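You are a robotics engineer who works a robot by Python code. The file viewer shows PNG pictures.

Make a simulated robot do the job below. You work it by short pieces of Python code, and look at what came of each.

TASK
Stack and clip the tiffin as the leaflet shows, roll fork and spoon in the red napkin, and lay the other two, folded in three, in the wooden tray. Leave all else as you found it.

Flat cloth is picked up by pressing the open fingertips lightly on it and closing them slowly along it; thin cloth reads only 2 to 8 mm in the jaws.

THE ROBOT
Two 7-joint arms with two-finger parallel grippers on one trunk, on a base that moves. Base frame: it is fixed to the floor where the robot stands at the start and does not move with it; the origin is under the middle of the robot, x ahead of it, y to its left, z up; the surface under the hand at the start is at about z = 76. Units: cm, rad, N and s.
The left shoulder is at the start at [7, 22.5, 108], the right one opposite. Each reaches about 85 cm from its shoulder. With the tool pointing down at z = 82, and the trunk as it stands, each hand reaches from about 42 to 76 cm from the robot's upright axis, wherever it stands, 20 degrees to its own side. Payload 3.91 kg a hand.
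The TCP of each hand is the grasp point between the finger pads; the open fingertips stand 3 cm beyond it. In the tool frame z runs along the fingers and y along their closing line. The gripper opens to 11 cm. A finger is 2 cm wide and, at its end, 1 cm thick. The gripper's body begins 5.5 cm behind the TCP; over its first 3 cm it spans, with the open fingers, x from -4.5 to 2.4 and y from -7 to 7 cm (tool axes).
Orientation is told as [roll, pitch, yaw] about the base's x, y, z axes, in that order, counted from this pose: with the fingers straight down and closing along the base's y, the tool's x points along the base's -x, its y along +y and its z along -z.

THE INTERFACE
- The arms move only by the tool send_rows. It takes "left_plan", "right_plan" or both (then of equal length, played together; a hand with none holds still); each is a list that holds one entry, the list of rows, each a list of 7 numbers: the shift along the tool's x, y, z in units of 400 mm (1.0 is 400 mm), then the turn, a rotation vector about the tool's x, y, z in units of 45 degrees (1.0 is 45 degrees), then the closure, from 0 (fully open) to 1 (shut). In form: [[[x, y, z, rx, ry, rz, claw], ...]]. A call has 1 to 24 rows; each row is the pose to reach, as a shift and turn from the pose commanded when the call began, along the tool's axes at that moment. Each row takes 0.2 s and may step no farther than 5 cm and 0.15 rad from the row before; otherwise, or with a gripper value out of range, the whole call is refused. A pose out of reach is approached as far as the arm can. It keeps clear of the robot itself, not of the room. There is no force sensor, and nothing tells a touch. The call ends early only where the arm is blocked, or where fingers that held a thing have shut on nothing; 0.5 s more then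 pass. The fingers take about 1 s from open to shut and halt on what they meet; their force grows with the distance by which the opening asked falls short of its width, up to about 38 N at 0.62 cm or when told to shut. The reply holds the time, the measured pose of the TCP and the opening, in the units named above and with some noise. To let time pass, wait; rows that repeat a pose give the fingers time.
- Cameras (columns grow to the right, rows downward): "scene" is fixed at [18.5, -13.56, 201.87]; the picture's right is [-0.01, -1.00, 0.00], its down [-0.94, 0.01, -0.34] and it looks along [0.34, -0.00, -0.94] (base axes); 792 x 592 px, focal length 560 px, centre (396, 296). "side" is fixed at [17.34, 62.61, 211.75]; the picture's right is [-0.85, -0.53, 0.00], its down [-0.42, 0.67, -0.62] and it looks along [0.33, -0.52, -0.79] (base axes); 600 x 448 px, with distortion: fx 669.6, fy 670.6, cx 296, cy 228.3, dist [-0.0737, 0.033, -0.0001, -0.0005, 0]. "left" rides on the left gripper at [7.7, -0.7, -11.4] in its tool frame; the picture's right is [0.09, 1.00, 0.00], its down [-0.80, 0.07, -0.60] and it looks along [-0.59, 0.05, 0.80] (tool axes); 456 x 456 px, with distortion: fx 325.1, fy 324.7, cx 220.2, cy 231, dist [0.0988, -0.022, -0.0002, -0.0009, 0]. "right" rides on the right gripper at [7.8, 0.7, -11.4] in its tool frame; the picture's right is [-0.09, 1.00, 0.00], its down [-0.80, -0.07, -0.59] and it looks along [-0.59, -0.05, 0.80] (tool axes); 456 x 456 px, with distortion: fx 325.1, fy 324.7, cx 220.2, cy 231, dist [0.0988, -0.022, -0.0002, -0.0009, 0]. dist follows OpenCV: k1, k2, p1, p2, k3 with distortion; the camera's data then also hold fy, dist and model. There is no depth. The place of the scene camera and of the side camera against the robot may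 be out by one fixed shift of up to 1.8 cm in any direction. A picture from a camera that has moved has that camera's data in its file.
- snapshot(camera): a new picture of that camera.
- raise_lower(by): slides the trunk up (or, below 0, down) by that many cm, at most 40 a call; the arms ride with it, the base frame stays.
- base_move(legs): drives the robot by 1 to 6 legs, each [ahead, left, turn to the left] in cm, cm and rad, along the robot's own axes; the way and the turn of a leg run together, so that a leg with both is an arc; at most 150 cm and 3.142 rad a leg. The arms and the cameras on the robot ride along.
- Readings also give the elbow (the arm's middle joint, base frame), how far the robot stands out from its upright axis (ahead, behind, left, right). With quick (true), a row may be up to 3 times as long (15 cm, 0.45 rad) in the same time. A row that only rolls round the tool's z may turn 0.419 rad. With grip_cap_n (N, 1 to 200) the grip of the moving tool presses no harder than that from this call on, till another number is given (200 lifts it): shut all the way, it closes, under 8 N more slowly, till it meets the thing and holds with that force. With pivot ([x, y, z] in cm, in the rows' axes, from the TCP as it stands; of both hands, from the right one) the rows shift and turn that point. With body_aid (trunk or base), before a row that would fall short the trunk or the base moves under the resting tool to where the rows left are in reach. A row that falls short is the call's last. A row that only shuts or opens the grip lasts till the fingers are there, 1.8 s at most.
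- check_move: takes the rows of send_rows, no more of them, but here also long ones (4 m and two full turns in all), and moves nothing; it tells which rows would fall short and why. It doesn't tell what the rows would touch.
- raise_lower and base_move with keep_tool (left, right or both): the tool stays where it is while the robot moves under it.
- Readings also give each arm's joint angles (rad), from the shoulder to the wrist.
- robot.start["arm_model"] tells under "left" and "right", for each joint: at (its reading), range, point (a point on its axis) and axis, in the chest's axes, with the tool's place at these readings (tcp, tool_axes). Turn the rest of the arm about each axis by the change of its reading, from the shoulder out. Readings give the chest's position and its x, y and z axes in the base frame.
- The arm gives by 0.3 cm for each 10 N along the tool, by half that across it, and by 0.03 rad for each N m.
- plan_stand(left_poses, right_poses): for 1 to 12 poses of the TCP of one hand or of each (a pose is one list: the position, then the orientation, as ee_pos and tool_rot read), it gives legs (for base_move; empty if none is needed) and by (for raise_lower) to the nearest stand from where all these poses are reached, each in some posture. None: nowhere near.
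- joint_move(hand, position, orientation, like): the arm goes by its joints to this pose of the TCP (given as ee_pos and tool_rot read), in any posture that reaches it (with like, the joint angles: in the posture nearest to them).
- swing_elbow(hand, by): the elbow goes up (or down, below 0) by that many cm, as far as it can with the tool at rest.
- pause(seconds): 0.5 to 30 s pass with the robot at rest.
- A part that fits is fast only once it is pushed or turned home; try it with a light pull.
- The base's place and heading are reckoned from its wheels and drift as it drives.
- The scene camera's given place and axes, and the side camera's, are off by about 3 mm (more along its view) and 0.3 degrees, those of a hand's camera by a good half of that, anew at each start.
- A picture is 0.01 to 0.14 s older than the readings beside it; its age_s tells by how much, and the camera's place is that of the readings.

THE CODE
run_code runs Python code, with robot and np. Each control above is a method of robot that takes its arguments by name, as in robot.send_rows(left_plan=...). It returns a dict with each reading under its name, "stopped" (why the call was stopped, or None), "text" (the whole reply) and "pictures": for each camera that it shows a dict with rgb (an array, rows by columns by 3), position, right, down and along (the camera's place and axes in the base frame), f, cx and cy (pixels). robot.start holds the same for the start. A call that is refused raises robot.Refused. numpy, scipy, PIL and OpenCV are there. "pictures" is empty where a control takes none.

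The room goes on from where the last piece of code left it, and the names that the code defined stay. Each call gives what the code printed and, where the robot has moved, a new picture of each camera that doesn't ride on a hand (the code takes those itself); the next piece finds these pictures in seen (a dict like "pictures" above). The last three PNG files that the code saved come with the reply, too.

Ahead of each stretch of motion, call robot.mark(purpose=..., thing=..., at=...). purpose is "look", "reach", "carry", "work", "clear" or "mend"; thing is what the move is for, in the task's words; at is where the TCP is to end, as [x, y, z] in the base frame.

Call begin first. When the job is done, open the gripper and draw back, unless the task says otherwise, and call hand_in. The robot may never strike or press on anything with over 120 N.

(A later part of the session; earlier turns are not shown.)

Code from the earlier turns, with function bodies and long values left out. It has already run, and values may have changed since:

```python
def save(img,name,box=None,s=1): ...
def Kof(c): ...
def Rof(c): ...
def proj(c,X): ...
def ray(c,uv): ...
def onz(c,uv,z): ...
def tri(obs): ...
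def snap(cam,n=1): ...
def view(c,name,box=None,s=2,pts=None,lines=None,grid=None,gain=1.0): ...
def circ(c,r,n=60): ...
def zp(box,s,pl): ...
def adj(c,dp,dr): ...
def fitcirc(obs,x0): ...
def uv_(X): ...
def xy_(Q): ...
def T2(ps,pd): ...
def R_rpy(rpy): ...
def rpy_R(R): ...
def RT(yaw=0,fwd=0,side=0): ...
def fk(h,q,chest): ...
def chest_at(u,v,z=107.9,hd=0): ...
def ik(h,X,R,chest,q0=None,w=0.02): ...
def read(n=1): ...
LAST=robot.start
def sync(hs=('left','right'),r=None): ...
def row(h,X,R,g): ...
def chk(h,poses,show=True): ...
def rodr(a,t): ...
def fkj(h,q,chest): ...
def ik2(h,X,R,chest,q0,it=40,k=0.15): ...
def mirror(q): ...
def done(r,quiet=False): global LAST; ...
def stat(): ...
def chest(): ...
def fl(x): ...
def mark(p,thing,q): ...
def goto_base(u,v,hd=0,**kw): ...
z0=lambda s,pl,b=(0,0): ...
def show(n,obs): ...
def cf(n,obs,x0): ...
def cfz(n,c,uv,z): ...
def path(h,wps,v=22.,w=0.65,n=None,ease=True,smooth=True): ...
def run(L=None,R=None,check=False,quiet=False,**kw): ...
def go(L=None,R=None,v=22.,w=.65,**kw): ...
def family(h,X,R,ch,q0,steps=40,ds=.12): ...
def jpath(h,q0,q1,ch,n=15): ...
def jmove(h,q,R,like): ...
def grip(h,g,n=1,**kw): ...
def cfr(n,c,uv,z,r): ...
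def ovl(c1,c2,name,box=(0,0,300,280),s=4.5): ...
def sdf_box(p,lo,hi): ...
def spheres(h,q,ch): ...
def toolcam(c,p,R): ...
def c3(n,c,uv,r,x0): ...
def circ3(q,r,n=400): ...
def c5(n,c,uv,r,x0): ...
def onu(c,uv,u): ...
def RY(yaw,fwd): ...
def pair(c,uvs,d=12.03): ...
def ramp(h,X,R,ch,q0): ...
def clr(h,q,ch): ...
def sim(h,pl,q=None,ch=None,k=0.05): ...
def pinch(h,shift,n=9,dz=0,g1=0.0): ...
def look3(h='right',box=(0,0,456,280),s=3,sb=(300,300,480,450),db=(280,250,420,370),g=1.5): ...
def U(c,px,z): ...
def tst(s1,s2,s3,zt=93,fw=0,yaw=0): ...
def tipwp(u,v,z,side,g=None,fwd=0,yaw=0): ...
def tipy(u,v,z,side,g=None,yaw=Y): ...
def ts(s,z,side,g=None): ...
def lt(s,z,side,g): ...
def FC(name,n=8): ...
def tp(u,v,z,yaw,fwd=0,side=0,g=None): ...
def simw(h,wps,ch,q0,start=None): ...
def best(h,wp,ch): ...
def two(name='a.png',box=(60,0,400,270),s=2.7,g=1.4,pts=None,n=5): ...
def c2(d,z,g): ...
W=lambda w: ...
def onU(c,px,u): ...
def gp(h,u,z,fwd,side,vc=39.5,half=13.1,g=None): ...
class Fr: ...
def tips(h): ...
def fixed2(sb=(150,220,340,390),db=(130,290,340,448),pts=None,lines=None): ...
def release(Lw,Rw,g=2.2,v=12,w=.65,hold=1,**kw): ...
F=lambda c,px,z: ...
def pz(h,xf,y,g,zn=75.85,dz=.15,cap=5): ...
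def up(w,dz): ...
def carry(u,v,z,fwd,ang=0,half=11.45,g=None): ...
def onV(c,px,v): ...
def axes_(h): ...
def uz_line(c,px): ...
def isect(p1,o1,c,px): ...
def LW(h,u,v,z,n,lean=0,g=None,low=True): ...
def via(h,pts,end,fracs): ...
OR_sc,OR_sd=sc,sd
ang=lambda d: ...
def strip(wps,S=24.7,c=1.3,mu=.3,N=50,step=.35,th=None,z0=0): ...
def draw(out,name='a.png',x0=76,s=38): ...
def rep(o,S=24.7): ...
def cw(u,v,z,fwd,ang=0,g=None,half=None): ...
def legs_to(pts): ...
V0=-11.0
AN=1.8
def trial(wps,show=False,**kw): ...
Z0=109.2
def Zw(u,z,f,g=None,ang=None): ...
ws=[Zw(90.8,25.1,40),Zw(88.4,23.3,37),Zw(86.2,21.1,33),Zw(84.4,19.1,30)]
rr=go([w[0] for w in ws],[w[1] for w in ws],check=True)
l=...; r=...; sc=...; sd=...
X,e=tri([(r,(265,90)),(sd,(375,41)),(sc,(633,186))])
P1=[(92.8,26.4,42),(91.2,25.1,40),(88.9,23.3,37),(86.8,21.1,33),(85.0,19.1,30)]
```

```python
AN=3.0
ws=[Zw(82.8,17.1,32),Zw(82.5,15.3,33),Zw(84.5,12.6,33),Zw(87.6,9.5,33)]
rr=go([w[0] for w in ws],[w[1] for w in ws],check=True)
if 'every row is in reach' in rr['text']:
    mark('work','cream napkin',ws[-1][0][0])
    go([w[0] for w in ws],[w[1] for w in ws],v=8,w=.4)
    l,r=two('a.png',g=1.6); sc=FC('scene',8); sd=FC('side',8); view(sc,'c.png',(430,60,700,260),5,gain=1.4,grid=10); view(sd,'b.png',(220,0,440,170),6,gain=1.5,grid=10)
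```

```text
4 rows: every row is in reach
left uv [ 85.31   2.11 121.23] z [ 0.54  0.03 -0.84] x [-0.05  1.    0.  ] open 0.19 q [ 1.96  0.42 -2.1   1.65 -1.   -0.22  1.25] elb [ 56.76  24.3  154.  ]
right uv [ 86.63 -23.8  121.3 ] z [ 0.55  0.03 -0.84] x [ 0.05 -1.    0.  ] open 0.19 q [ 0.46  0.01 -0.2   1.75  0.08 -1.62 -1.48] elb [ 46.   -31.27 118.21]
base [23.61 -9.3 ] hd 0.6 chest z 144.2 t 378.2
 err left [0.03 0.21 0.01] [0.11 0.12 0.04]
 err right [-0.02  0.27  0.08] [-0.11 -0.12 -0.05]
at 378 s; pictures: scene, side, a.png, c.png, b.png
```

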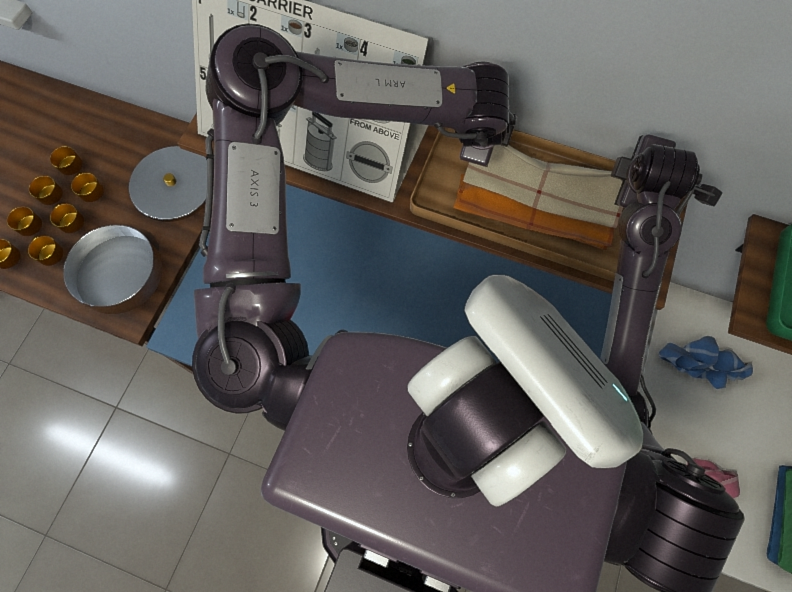

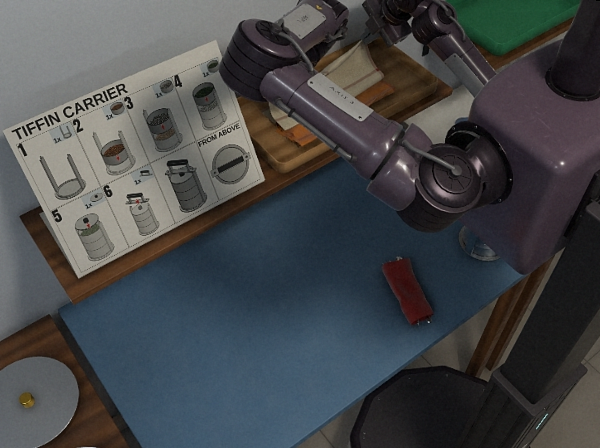

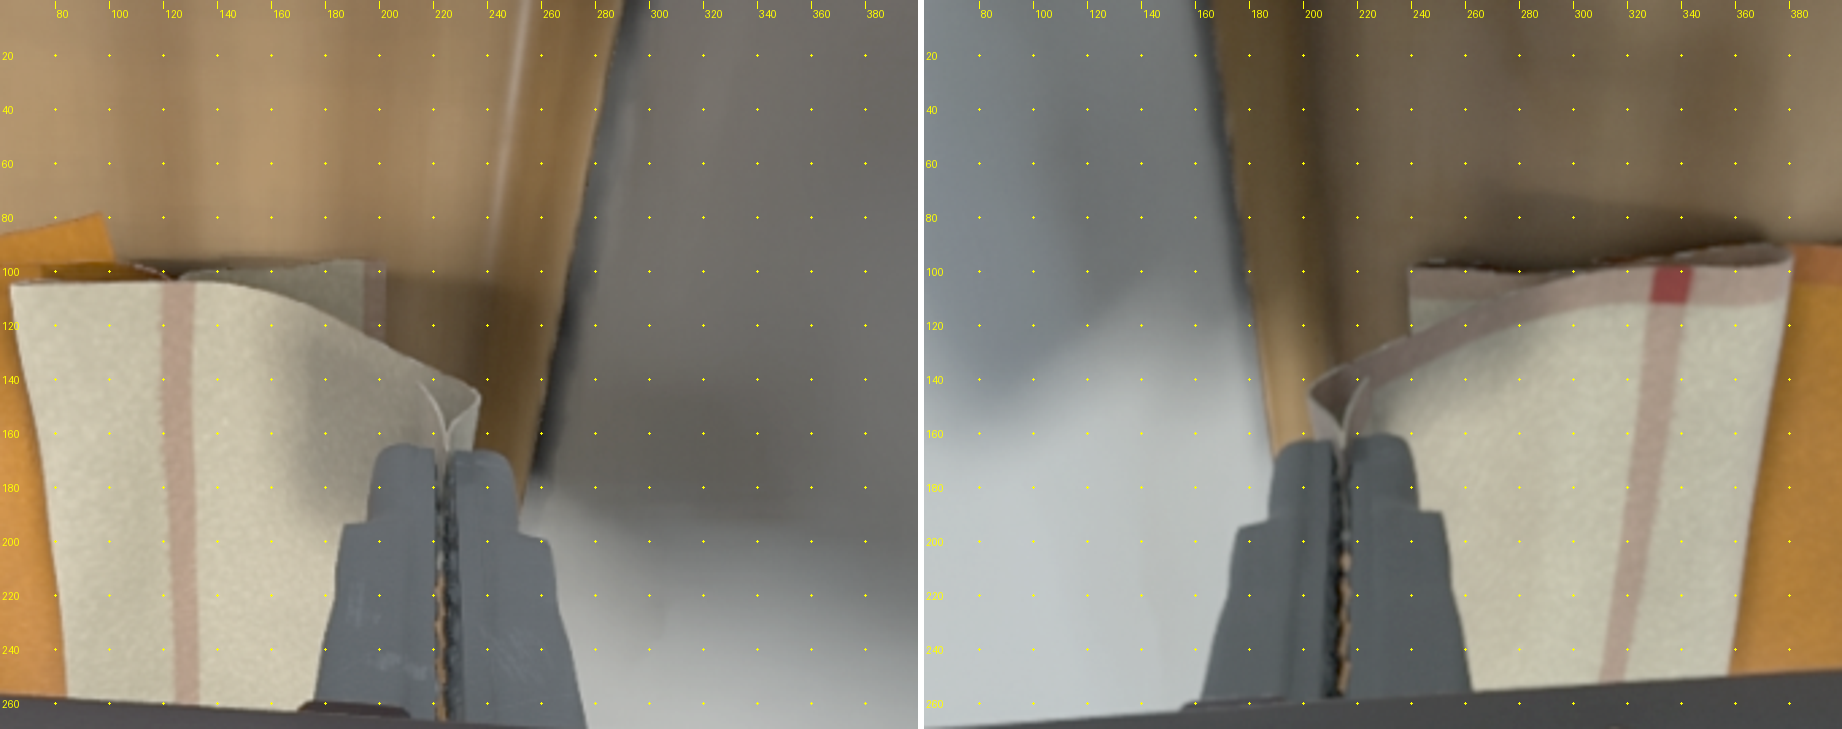

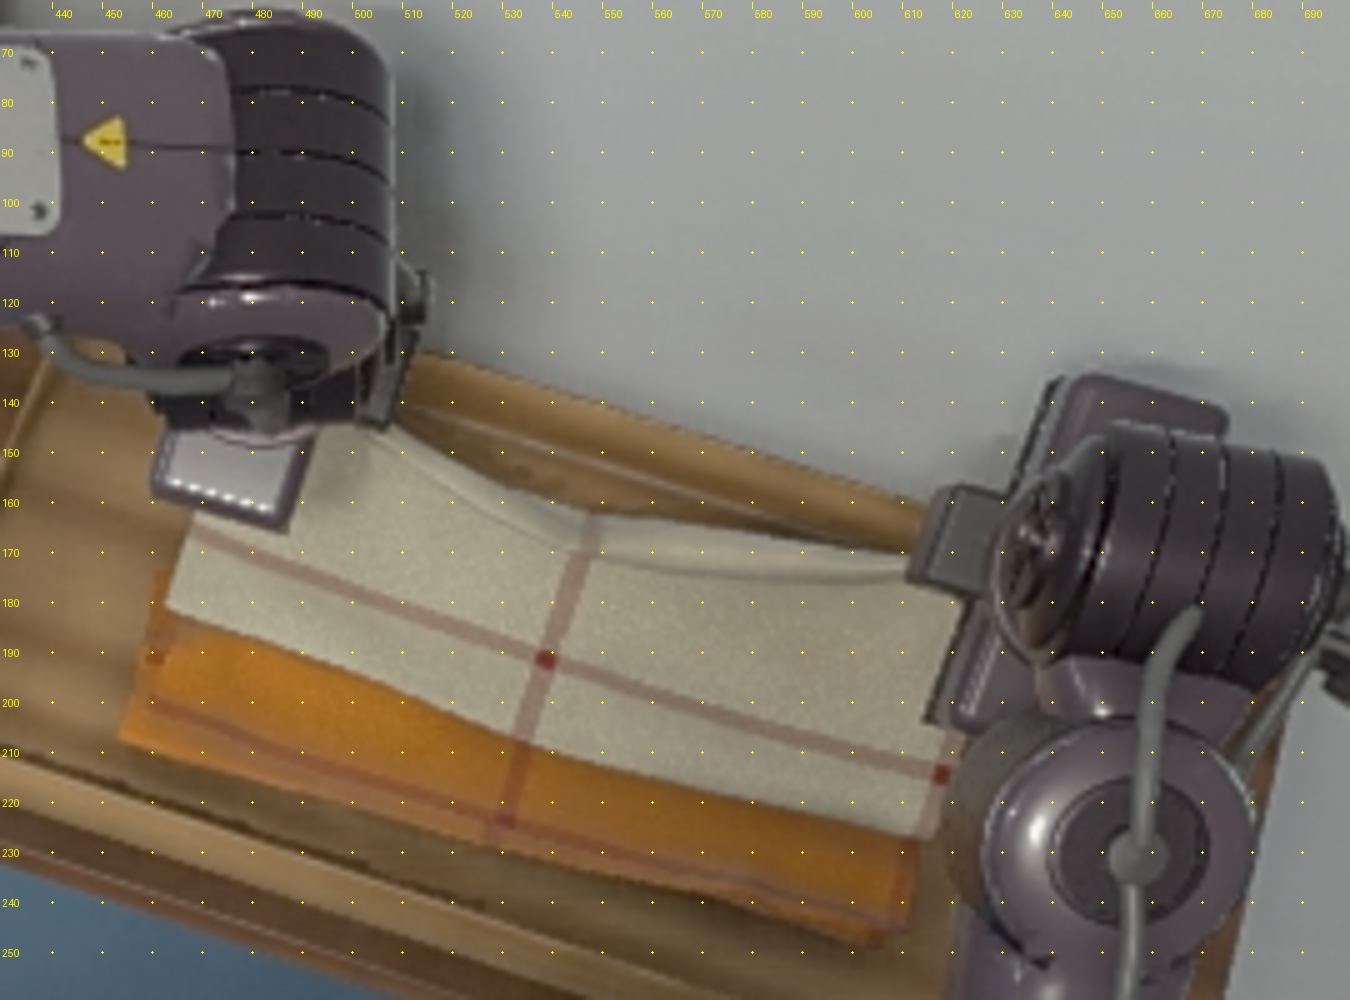

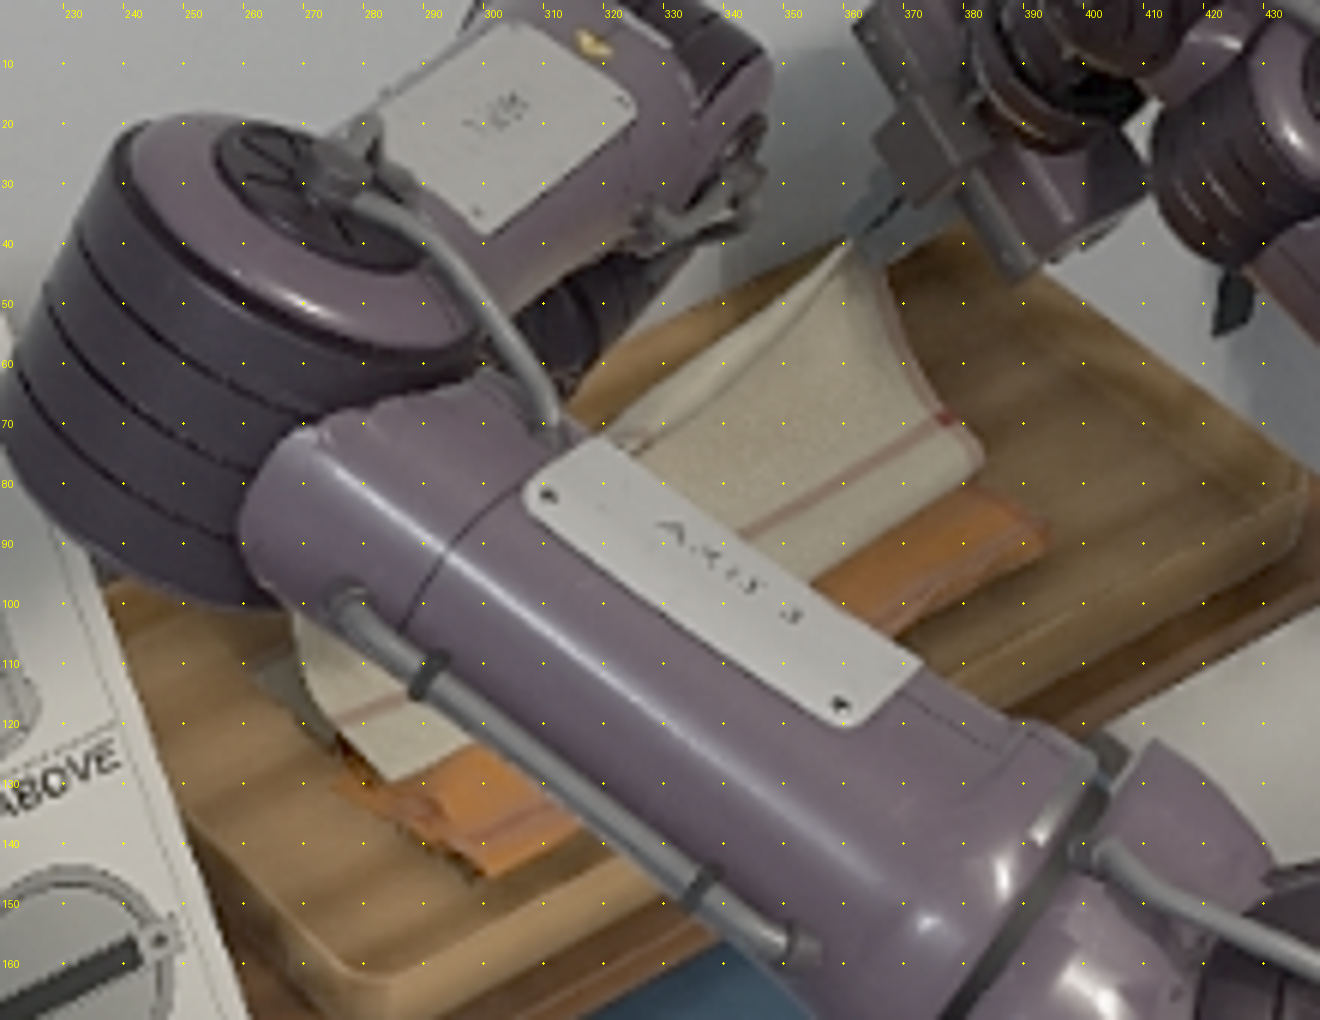

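```python
for nm,obs in [('fold L',[(l,(63,106)),(sc,(462.5,181)),(sd,(284.5,129.5))]),('fold R',[(r,(381,95)),(sc,(616,227)),(sd,(383.5,76))]),('stripe L',[(l,(125,104)),(sd,(275,120))]),('stripe R',[(r,(337,105)),(sc,(618,214.5)),(sd,(377,69))])]:
    X,e=tri(obs); print(nm,uv_(X).round(1),e)
print('edge L',U(l,(202,96),109.3).round(1),'R',U(r,(239,98),109.3).round(1))
print('mid fold',U(sc,(533.5,208),110.8).round(1),'centre',U(sc,(538.5,191.5),111).round(1))
```

```text
fold L [ 81.8   4.  110.7] [array([-1.1, -6.2]), array([0.6, 0.2]), array([ 0.7, -0.6])]
fold R [ 83.3 -25.8 109.6] [array([2.4, 1.5]), array([1.5, 0.1]), array([-1. ,  0.3])]
stripe L [ 85.2   4.  110.8] [array([ 1.6, -3.3]), array([ 0.9, -0.1])]
stripe R [ 85.3 -25.4 110.7] [array([2.2, 1.8]), array([1.7, 0.3]), array([-1. ,  0.2])]
edge L [[ 91.3   3.8 109.3]] R [[ 92.8 -24.7 109.3]]
mid fold [[ 80.9 -10.1 110.8]] centre [[ 84.5 -10.  111. ]]
at 378 s; pictures: none, as the robot has not moved
```

```python
def Z2(u,z,f,dl=0,dr=0,g=None):
    a,b=Zw(u,z,f,g); return up(a,dl),up(b,dr)
ws=[Z2(89.6,8.9,34,-.15,.3),Z2(91.3,7.6,35,-.3,.55)]
rr=go([w[0] for w in ws],[w[1] for w in ws],check=True)
if 'every row is in reach' in rr['text']:
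    mark('work','cream napkin',ws[-1][0][0])
    go([w[0] for w in ws],[w[1] for w in ws],v=7,w=.4)
    l,r=two('a.png',box=(20,40,440,270),s=2.2,g=1.6); sc=FC('scene',8); sd=FC('side',8); view(sc,'c.png',(430,100,700,260),5,gain=1.4,grid=10); view(sd,'b.png',(220,0,440,170),6,gain=1.5,grid=10)
```

```text
1 rows: every row is in reach
left uv [ 88.85   2.06 119.03] z [ 0.57  0.03 -0.82] x [-0.05  1.    0.  ] open 0.19 q [ 1.9   0.36 -2.14  1.51 -0.9  -0.24  1.18] elb [ 57.91  22.71 152.4 ]
right uv [ 90.3  -23.88 119.89] z [ 0.57  0.03 -0.82] x [ 0.05 -1.   -0.  ] open 0.19 q [ 0.51 -0.01 -0.18  1.6   0.07 -1.5  -1.49] elb [ 47.4  -30.73 119.1 ]
base [23.61 -9.3 ] hd 0.6 chest z 144.21 t 379.7
 err left [-0.05  0.16  0.07] [ 0.12 -0.12  0.04]
 err right [0.04 0.19 0.08] [ 0.12 -0.12 -0.05]
at 380 s; pictures: scene, side, a.png, c.png, b.png
```

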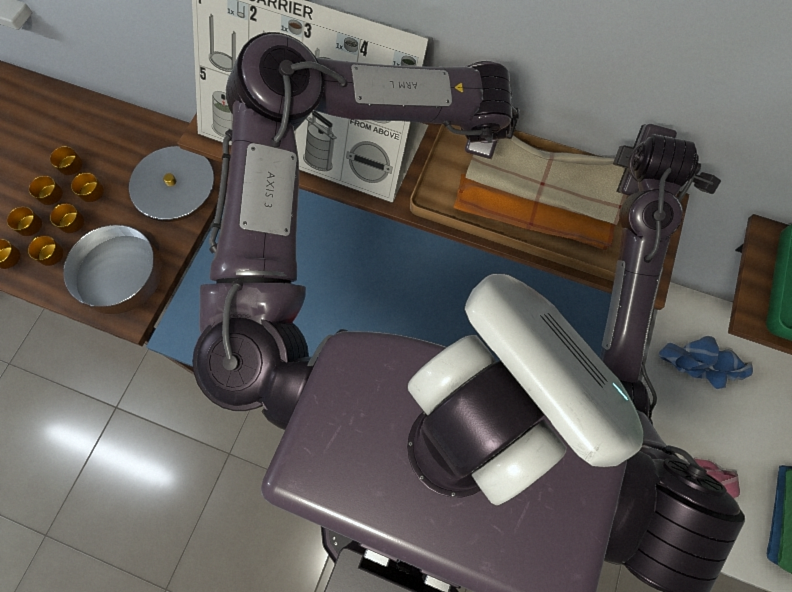

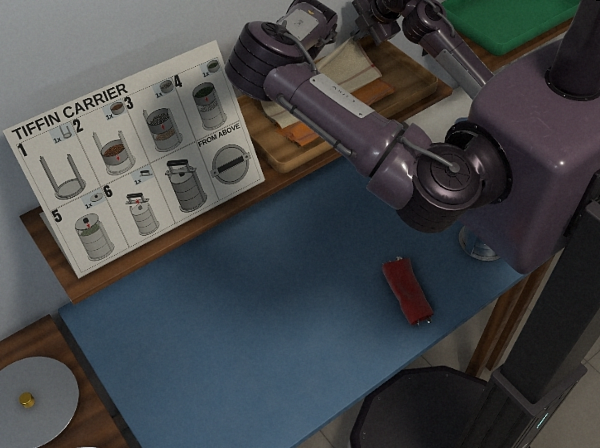

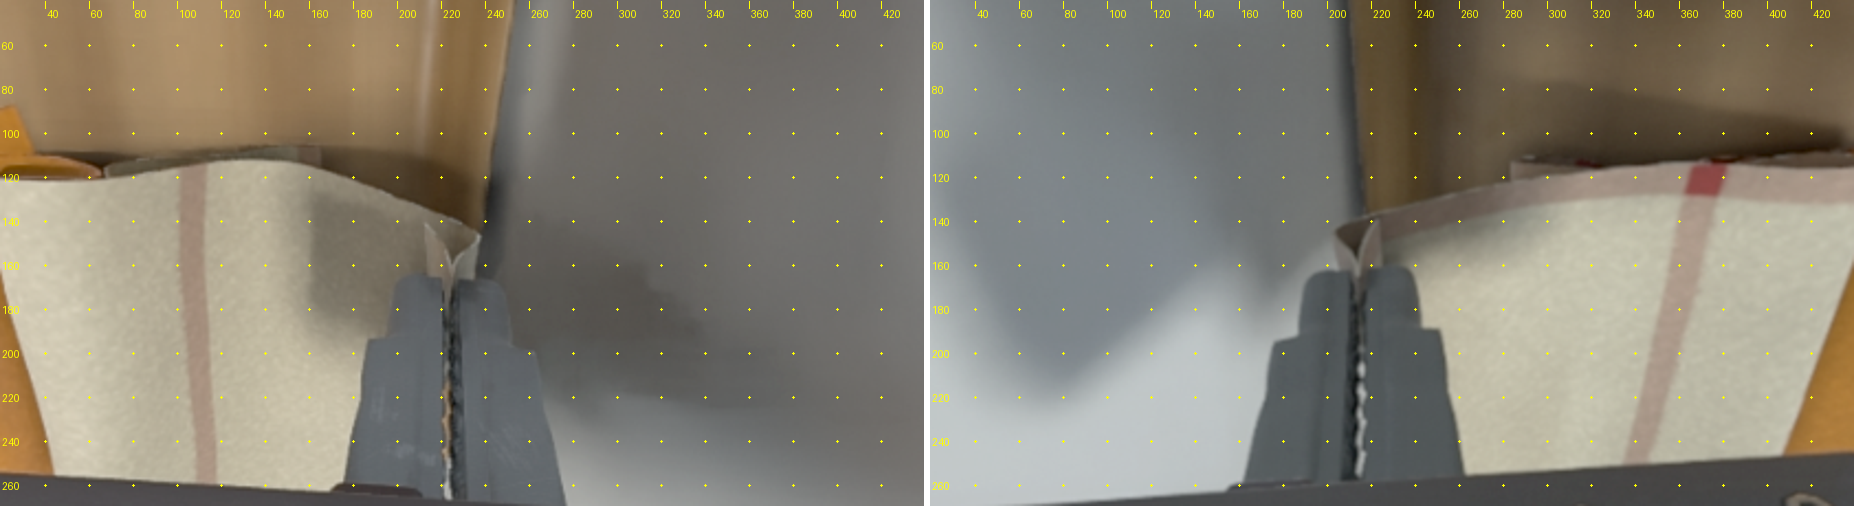

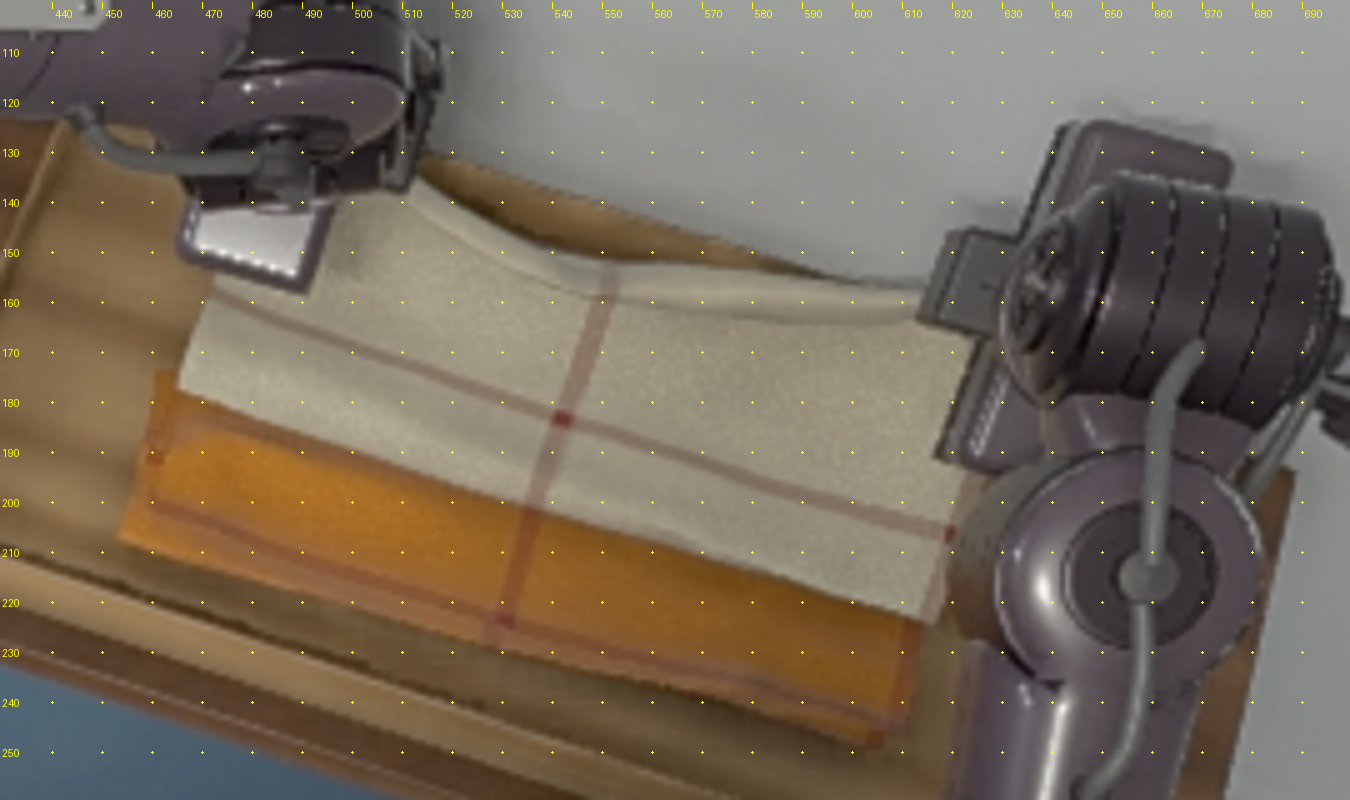

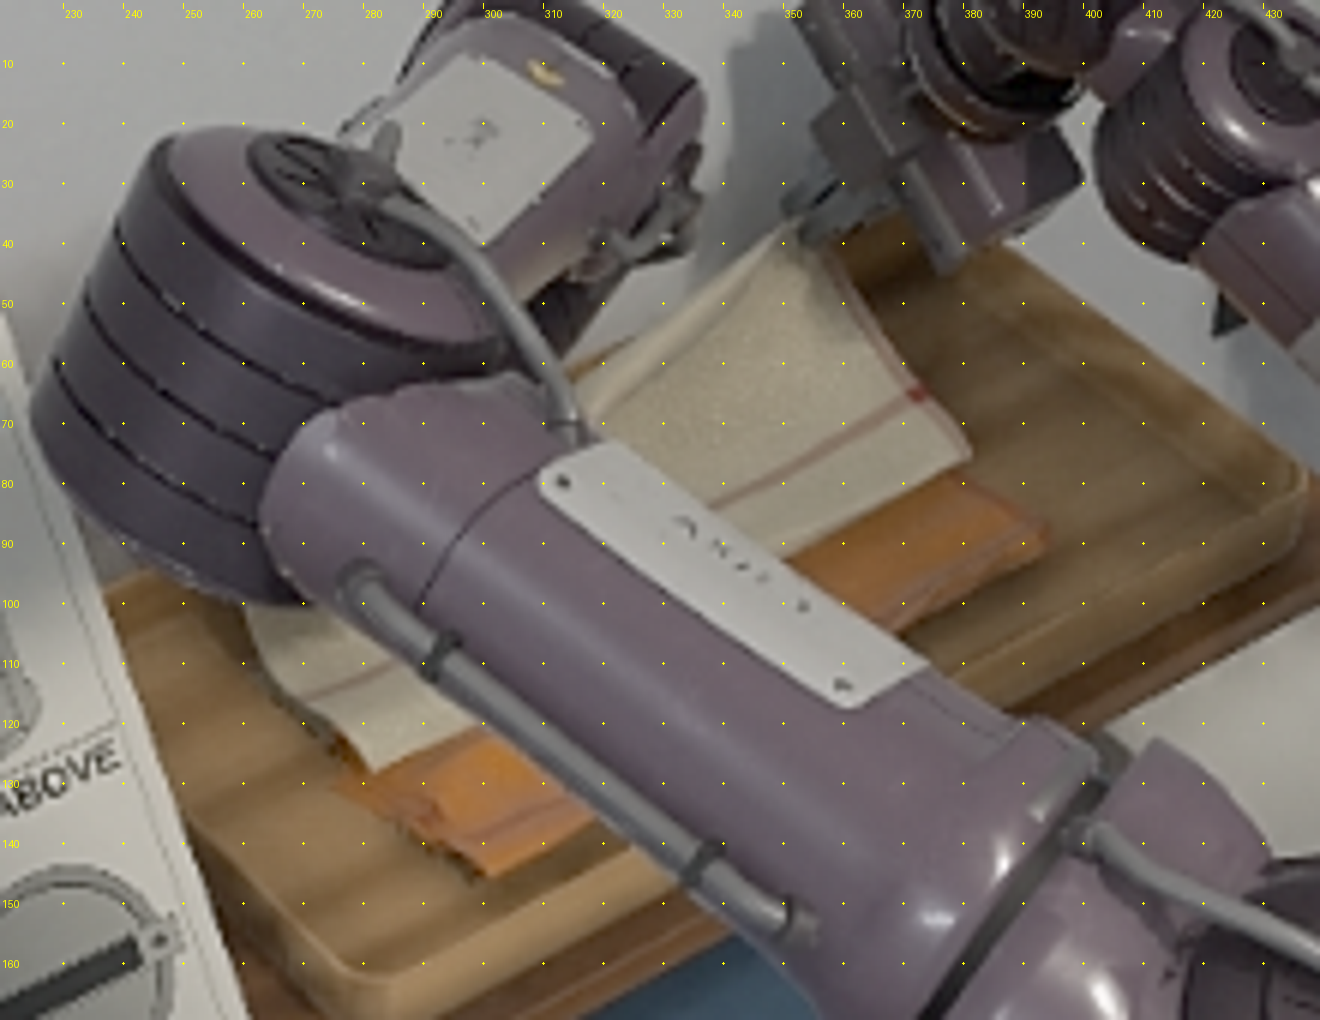

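```python
for nm,obs in [('fold L',[(l,(13,121)),(sc,(465.3,177)),(sd,(282,128))]),('fold R',[(sc,(616.5,224)),(sd,(381.5,75))]),('stripe L',[(l,(107,115)),(sd,(269.5,116.5))]),('stripe R',[(r,(372,120)),(sc,(619.5,206)),(sd,(372.5,65))])]:
    X,e=tri(obs); print(nm,uv_(X).round(1),e)
print('edge L',U(l,(165,106),109.3).round(1),'R',U(r,(284,112),109.3).round(1))
print('mid fold',U(sc,(535.5,201),110.8).round(1),'centre',U(sc,(542,183),110.2).round(1))
P2=[(83.2,16.9,30),(82.8,15,30),(84.8,12.3,32),(88,9.2,34),(91.3,7.0,35)]
for P3 in ([(92,5.6,35),(91.8,4.4,32),(90.2,3.3,24),(88.2,2.3,12),(87.6,1.7,4),(87.8,.5,0)],[(92,5.6,35),(91.8,4.4,32),(90.2,3.3,24),(87.8,2.3,12),(87.2,1.7,4),(87.4,.5,0)]):
    o=trial(P1+P2+P3,show=True,S=24.7,c=1.3,mu=.4); print(rep(o[9]),rep(o[-1]))
zz=[Z2(92,5.6,35),Z2(91.8,4.6,32),Z2(90.2,3.7,24),Z2(88,2.7,12),Z2(87.5,2.1,2),Z2(87.7,1,-3)]
go([w[0] for w in zz],[w[1] for w in zz],check=True)
```

```text
fold L [ 83.2   3.8 110. ] [array([-2.7, -6.2]), array([0.7, 0.5]), array([ 0.2, -0.8])]
fold R [ 83.3 -25.4 110.3] [array([-0. ,  0.5]), array([-0.3, -0.3])]
stripe L [ 87.6   3.8 110. ] [array([ 1.2, -3.4]), array([ 0.8, -0.2])]
stripe R [ 87.  -25.3 110.7] [array([2.2, 3.1]), array([2.2, 0.7]), array([-1.4,  0.3])]
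edge L [[ 91.4   3.8 109.3]] R [[ 92.7 -24.7 109.3]]
mid fold [[ 82.5 -10.  110.8]] centre [[ 87.1 -10.1 110.2]]
('edge 91.2', ['x 82.0 s 9.4 z 0.4']) ('edge 91.2', ['x 82.0 s 9.4 z 0.3', 'x 91.6 s 20.3 z 0.7'])
('edge 91.2', ['x 82.0 s 9.4 z 0.4']) ('edge 91.2', ['x 82.0 s 9.4 z 0.3', 'x 91.4 s 19.8 z 0.3'])
7 rows: every row is in reach
at 380 s; pictures: scene, side, a.png
```

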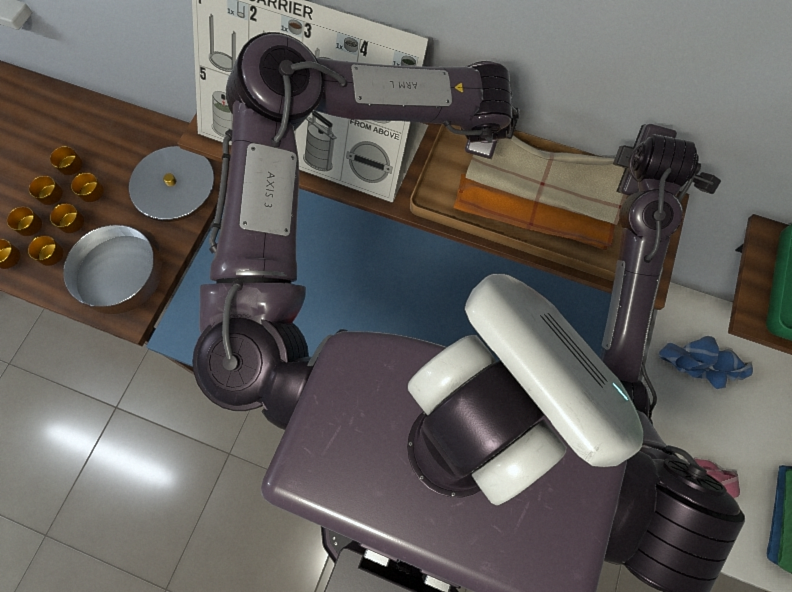

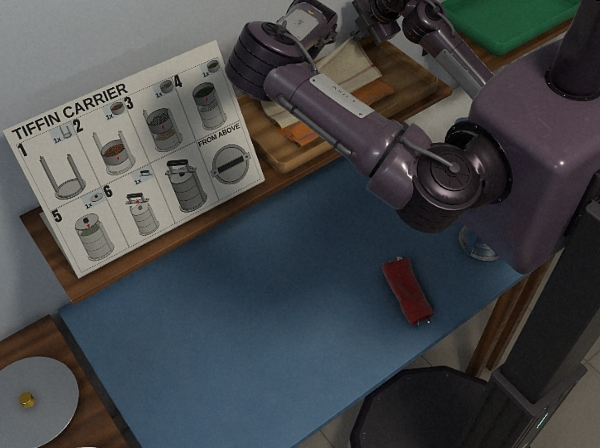

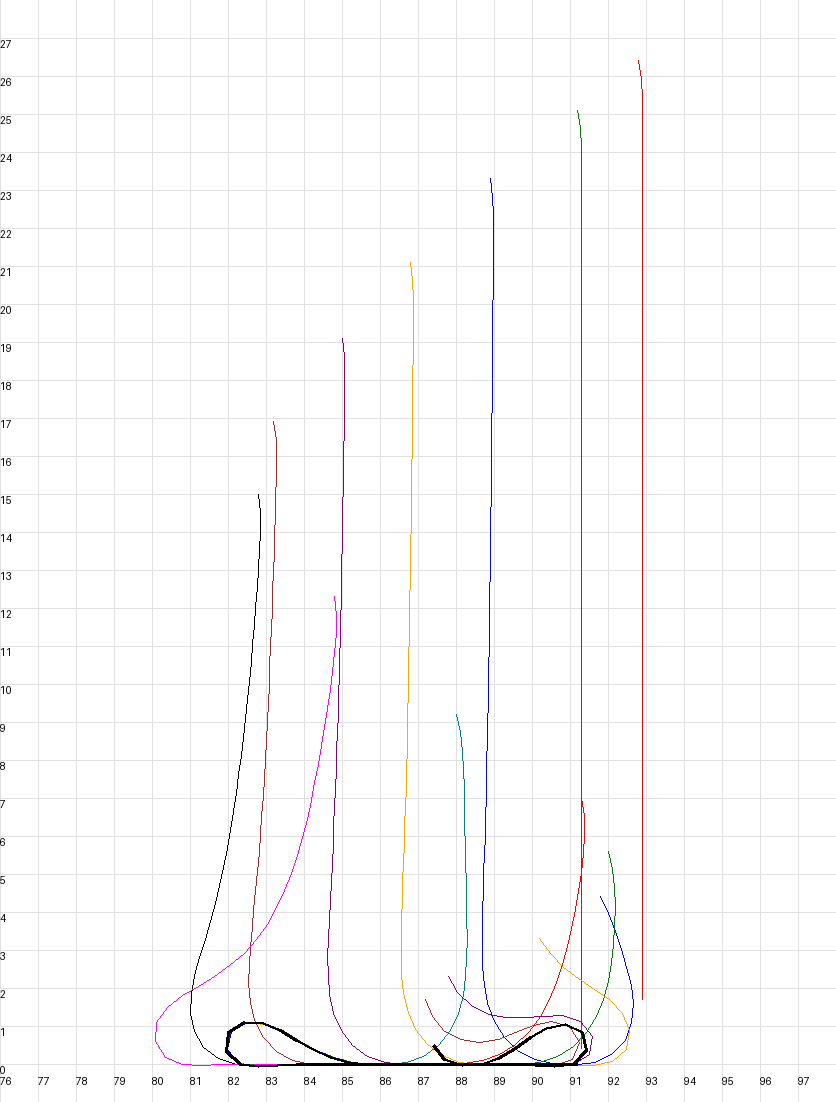

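```python
print('shelf back corner',U(OR_sc,(688.5,194),108.4),U(OR_sc,(430,114),108.4),'rim there',U(OR_sc,(660,174.5),112.1),U(OR_sc,(470,115.5),112.1))
print('rim now',U(l,(251,50),112.1),U(r,(210,50),112.1))
# true half-width of the gripper body along the closing line, from the hand's corners in the scene picture
h='right'; R=R_rpy(LAST[h+'_tool_rot']); p=np.array(LAST[h+'_ee_pos'])
P=np.array([p+R@np.array([x,y,z]) for x in(-2.4,2.4) for y in(-7,7) for z in(-5.5,-8.5)])
view(sd,'b.png',(335,0,425,70),14,gain=1.6,grid=10,pts=P); view(sc,'c.png',(600,110,700,210),12,gain=1.6,grid=10,pts=P)
```

```text
shelf back corner [[ 95.32 -37.68 108.4 ]] [[ 95.25  15.05 108.4 ]] rim there [[ 94.78 -30.61 112.1 ]] [[ 94.87   6.84 112.1 ]]
rim now [[ 95.11   7.39 112.1 ]] [[ 96.27 -28.38 112.1 ]]
at 380 s; pictures: b.png, c.png
```

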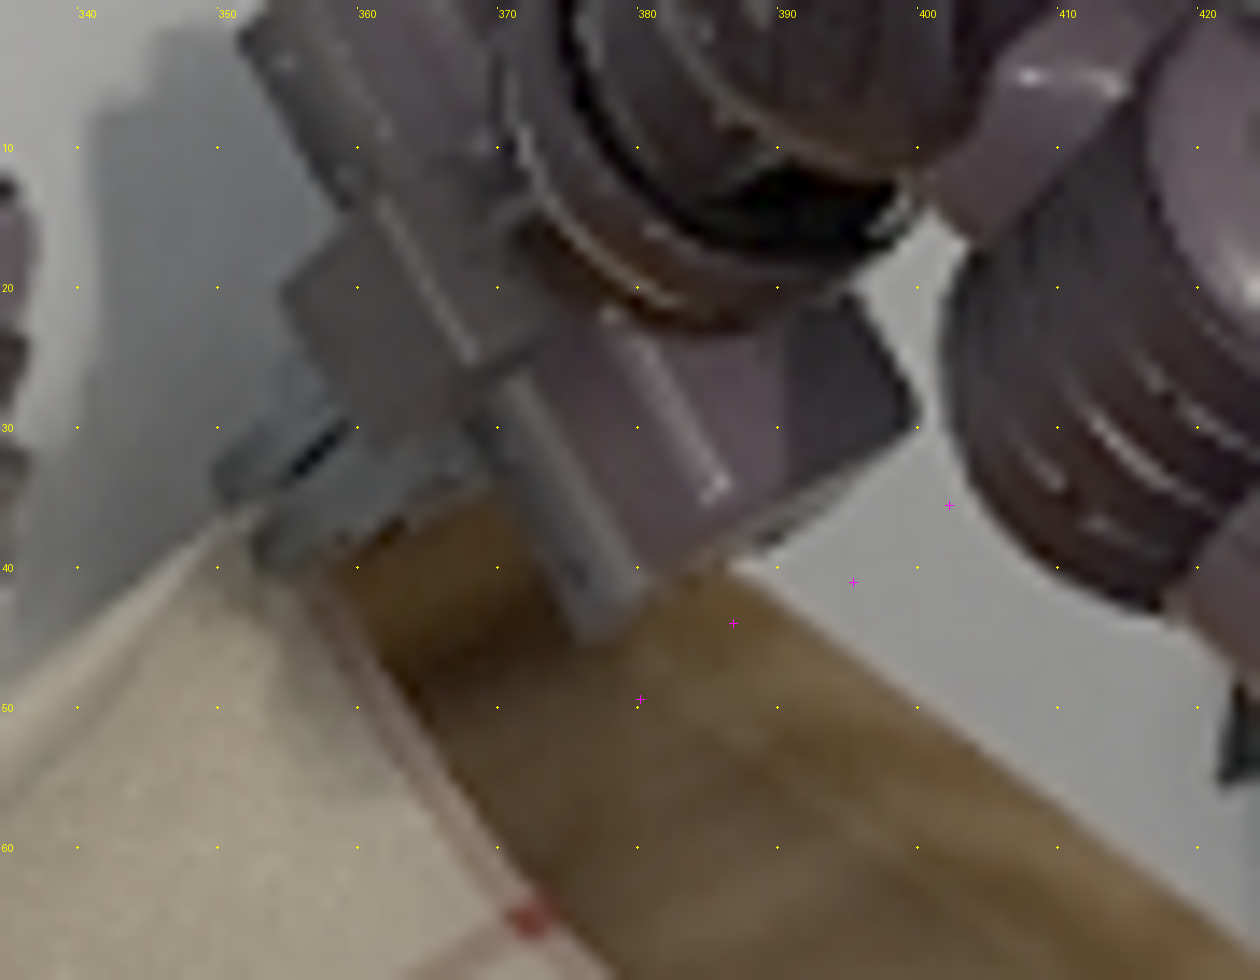

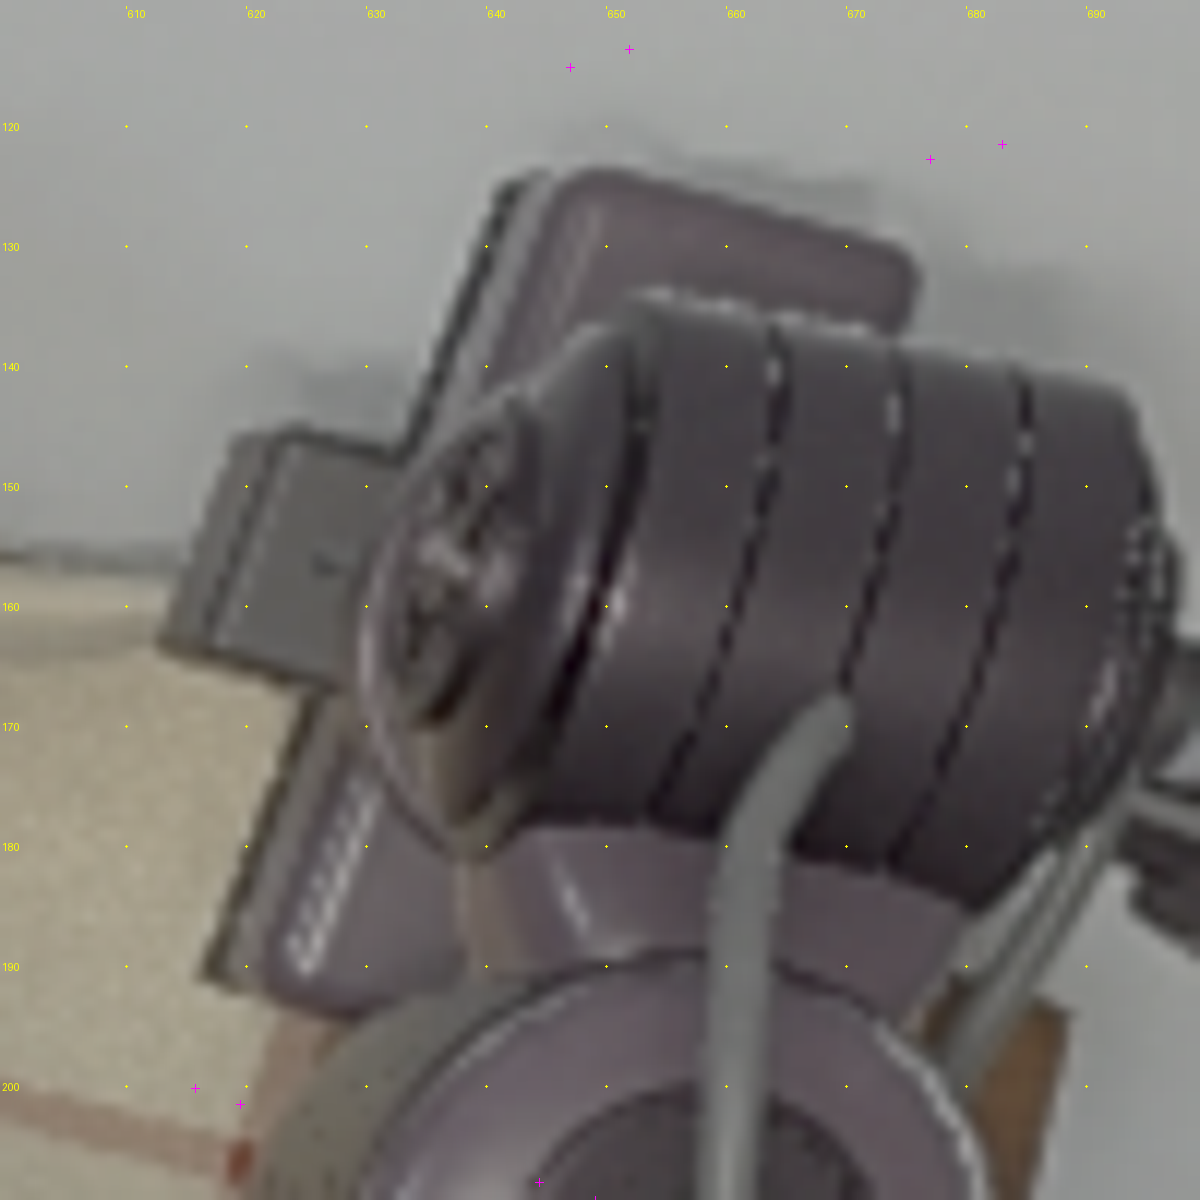

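```python
zz=[Z2(92.1,5.9,35,-.2,.4),Z2(91.9,4.6,32,-.1,.2),Z2(90.3,3.7,23),Z2(88.4,2.9,11),Z2(87.8,2.2,0)]
rr=go([w[0] for w in zz],[w[1] for w in zz],check=True)
for i,h in enumerate(('left','right')): simw(h,[w[i] for w in zz]+[Z2(87.8,.4,0)[i],Z2(86.2,.6,-6)[i]],chest(),LAST[h+'_joint angles'])
if 'every row is in reach' in rr['text']:
    mark('work','cream napkin',zz[-1][0][0])
    go([w[0] for w in zz],[w[1] for w in zz],v=7,w=.5)
    l,r=two('a.png',g=1.6); sc=FC('scene',8); sd=FC('side',8); view(sc,'c.png',(430,100,700,260),5,gain=1.4,grid=10); view(sd,'b.png',(220,0,440,170),6,gain=1.5,grid=10)
```

```text
7 rows: every row is in reach
left n 8 maxerr 0.00 minmg 0.22 shelf 8.1 tif 45.5 q [ 1.67 -0.04 -2.3   0.65 -1.25  0.7   0.78] elb [ 60.86  11.11 145.81]
right n 8 maxerr 0.00 minmg 0.08 shelf 8.1 tif 14.8 q [ 0.8  -0.09 -0.09  1.02  0.05 -1.92 -1.53] elb [ 54.09 -28.4  124.8 ]
left uv [ 87.24   2.11 114.48] z [ 0.  0. -1.] x [-0.05  1.   -0.  ] open 0.19 q [ 1.75  0.07 -2.21  0.85 -1.19  0.53  0.87] elb [ 60.3   13.99 148.3 ]
right uv [ 88.58 -23.84 114.48] z [ 0. -0. -1.] x [ 0.05 -1.    0.  ] open 0.19 q [ 0.78 -0.09 -0.1   1.11  0.03 -1.89 -1.5 ] elb [ 53.35 -28.65 124.3 ]
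base [23.61 -9.3 ] hd 0.6 chest z 144.16 t 382.8
 err left [0.12 0.13 0.08] [ 0.01 -0.23 -0.07]
 err right [0.1  0.14 0.08] [-0.1  -0.23 -0.16]
at 383 s; pictures: scene, side, a.png, c.png, b.png
```

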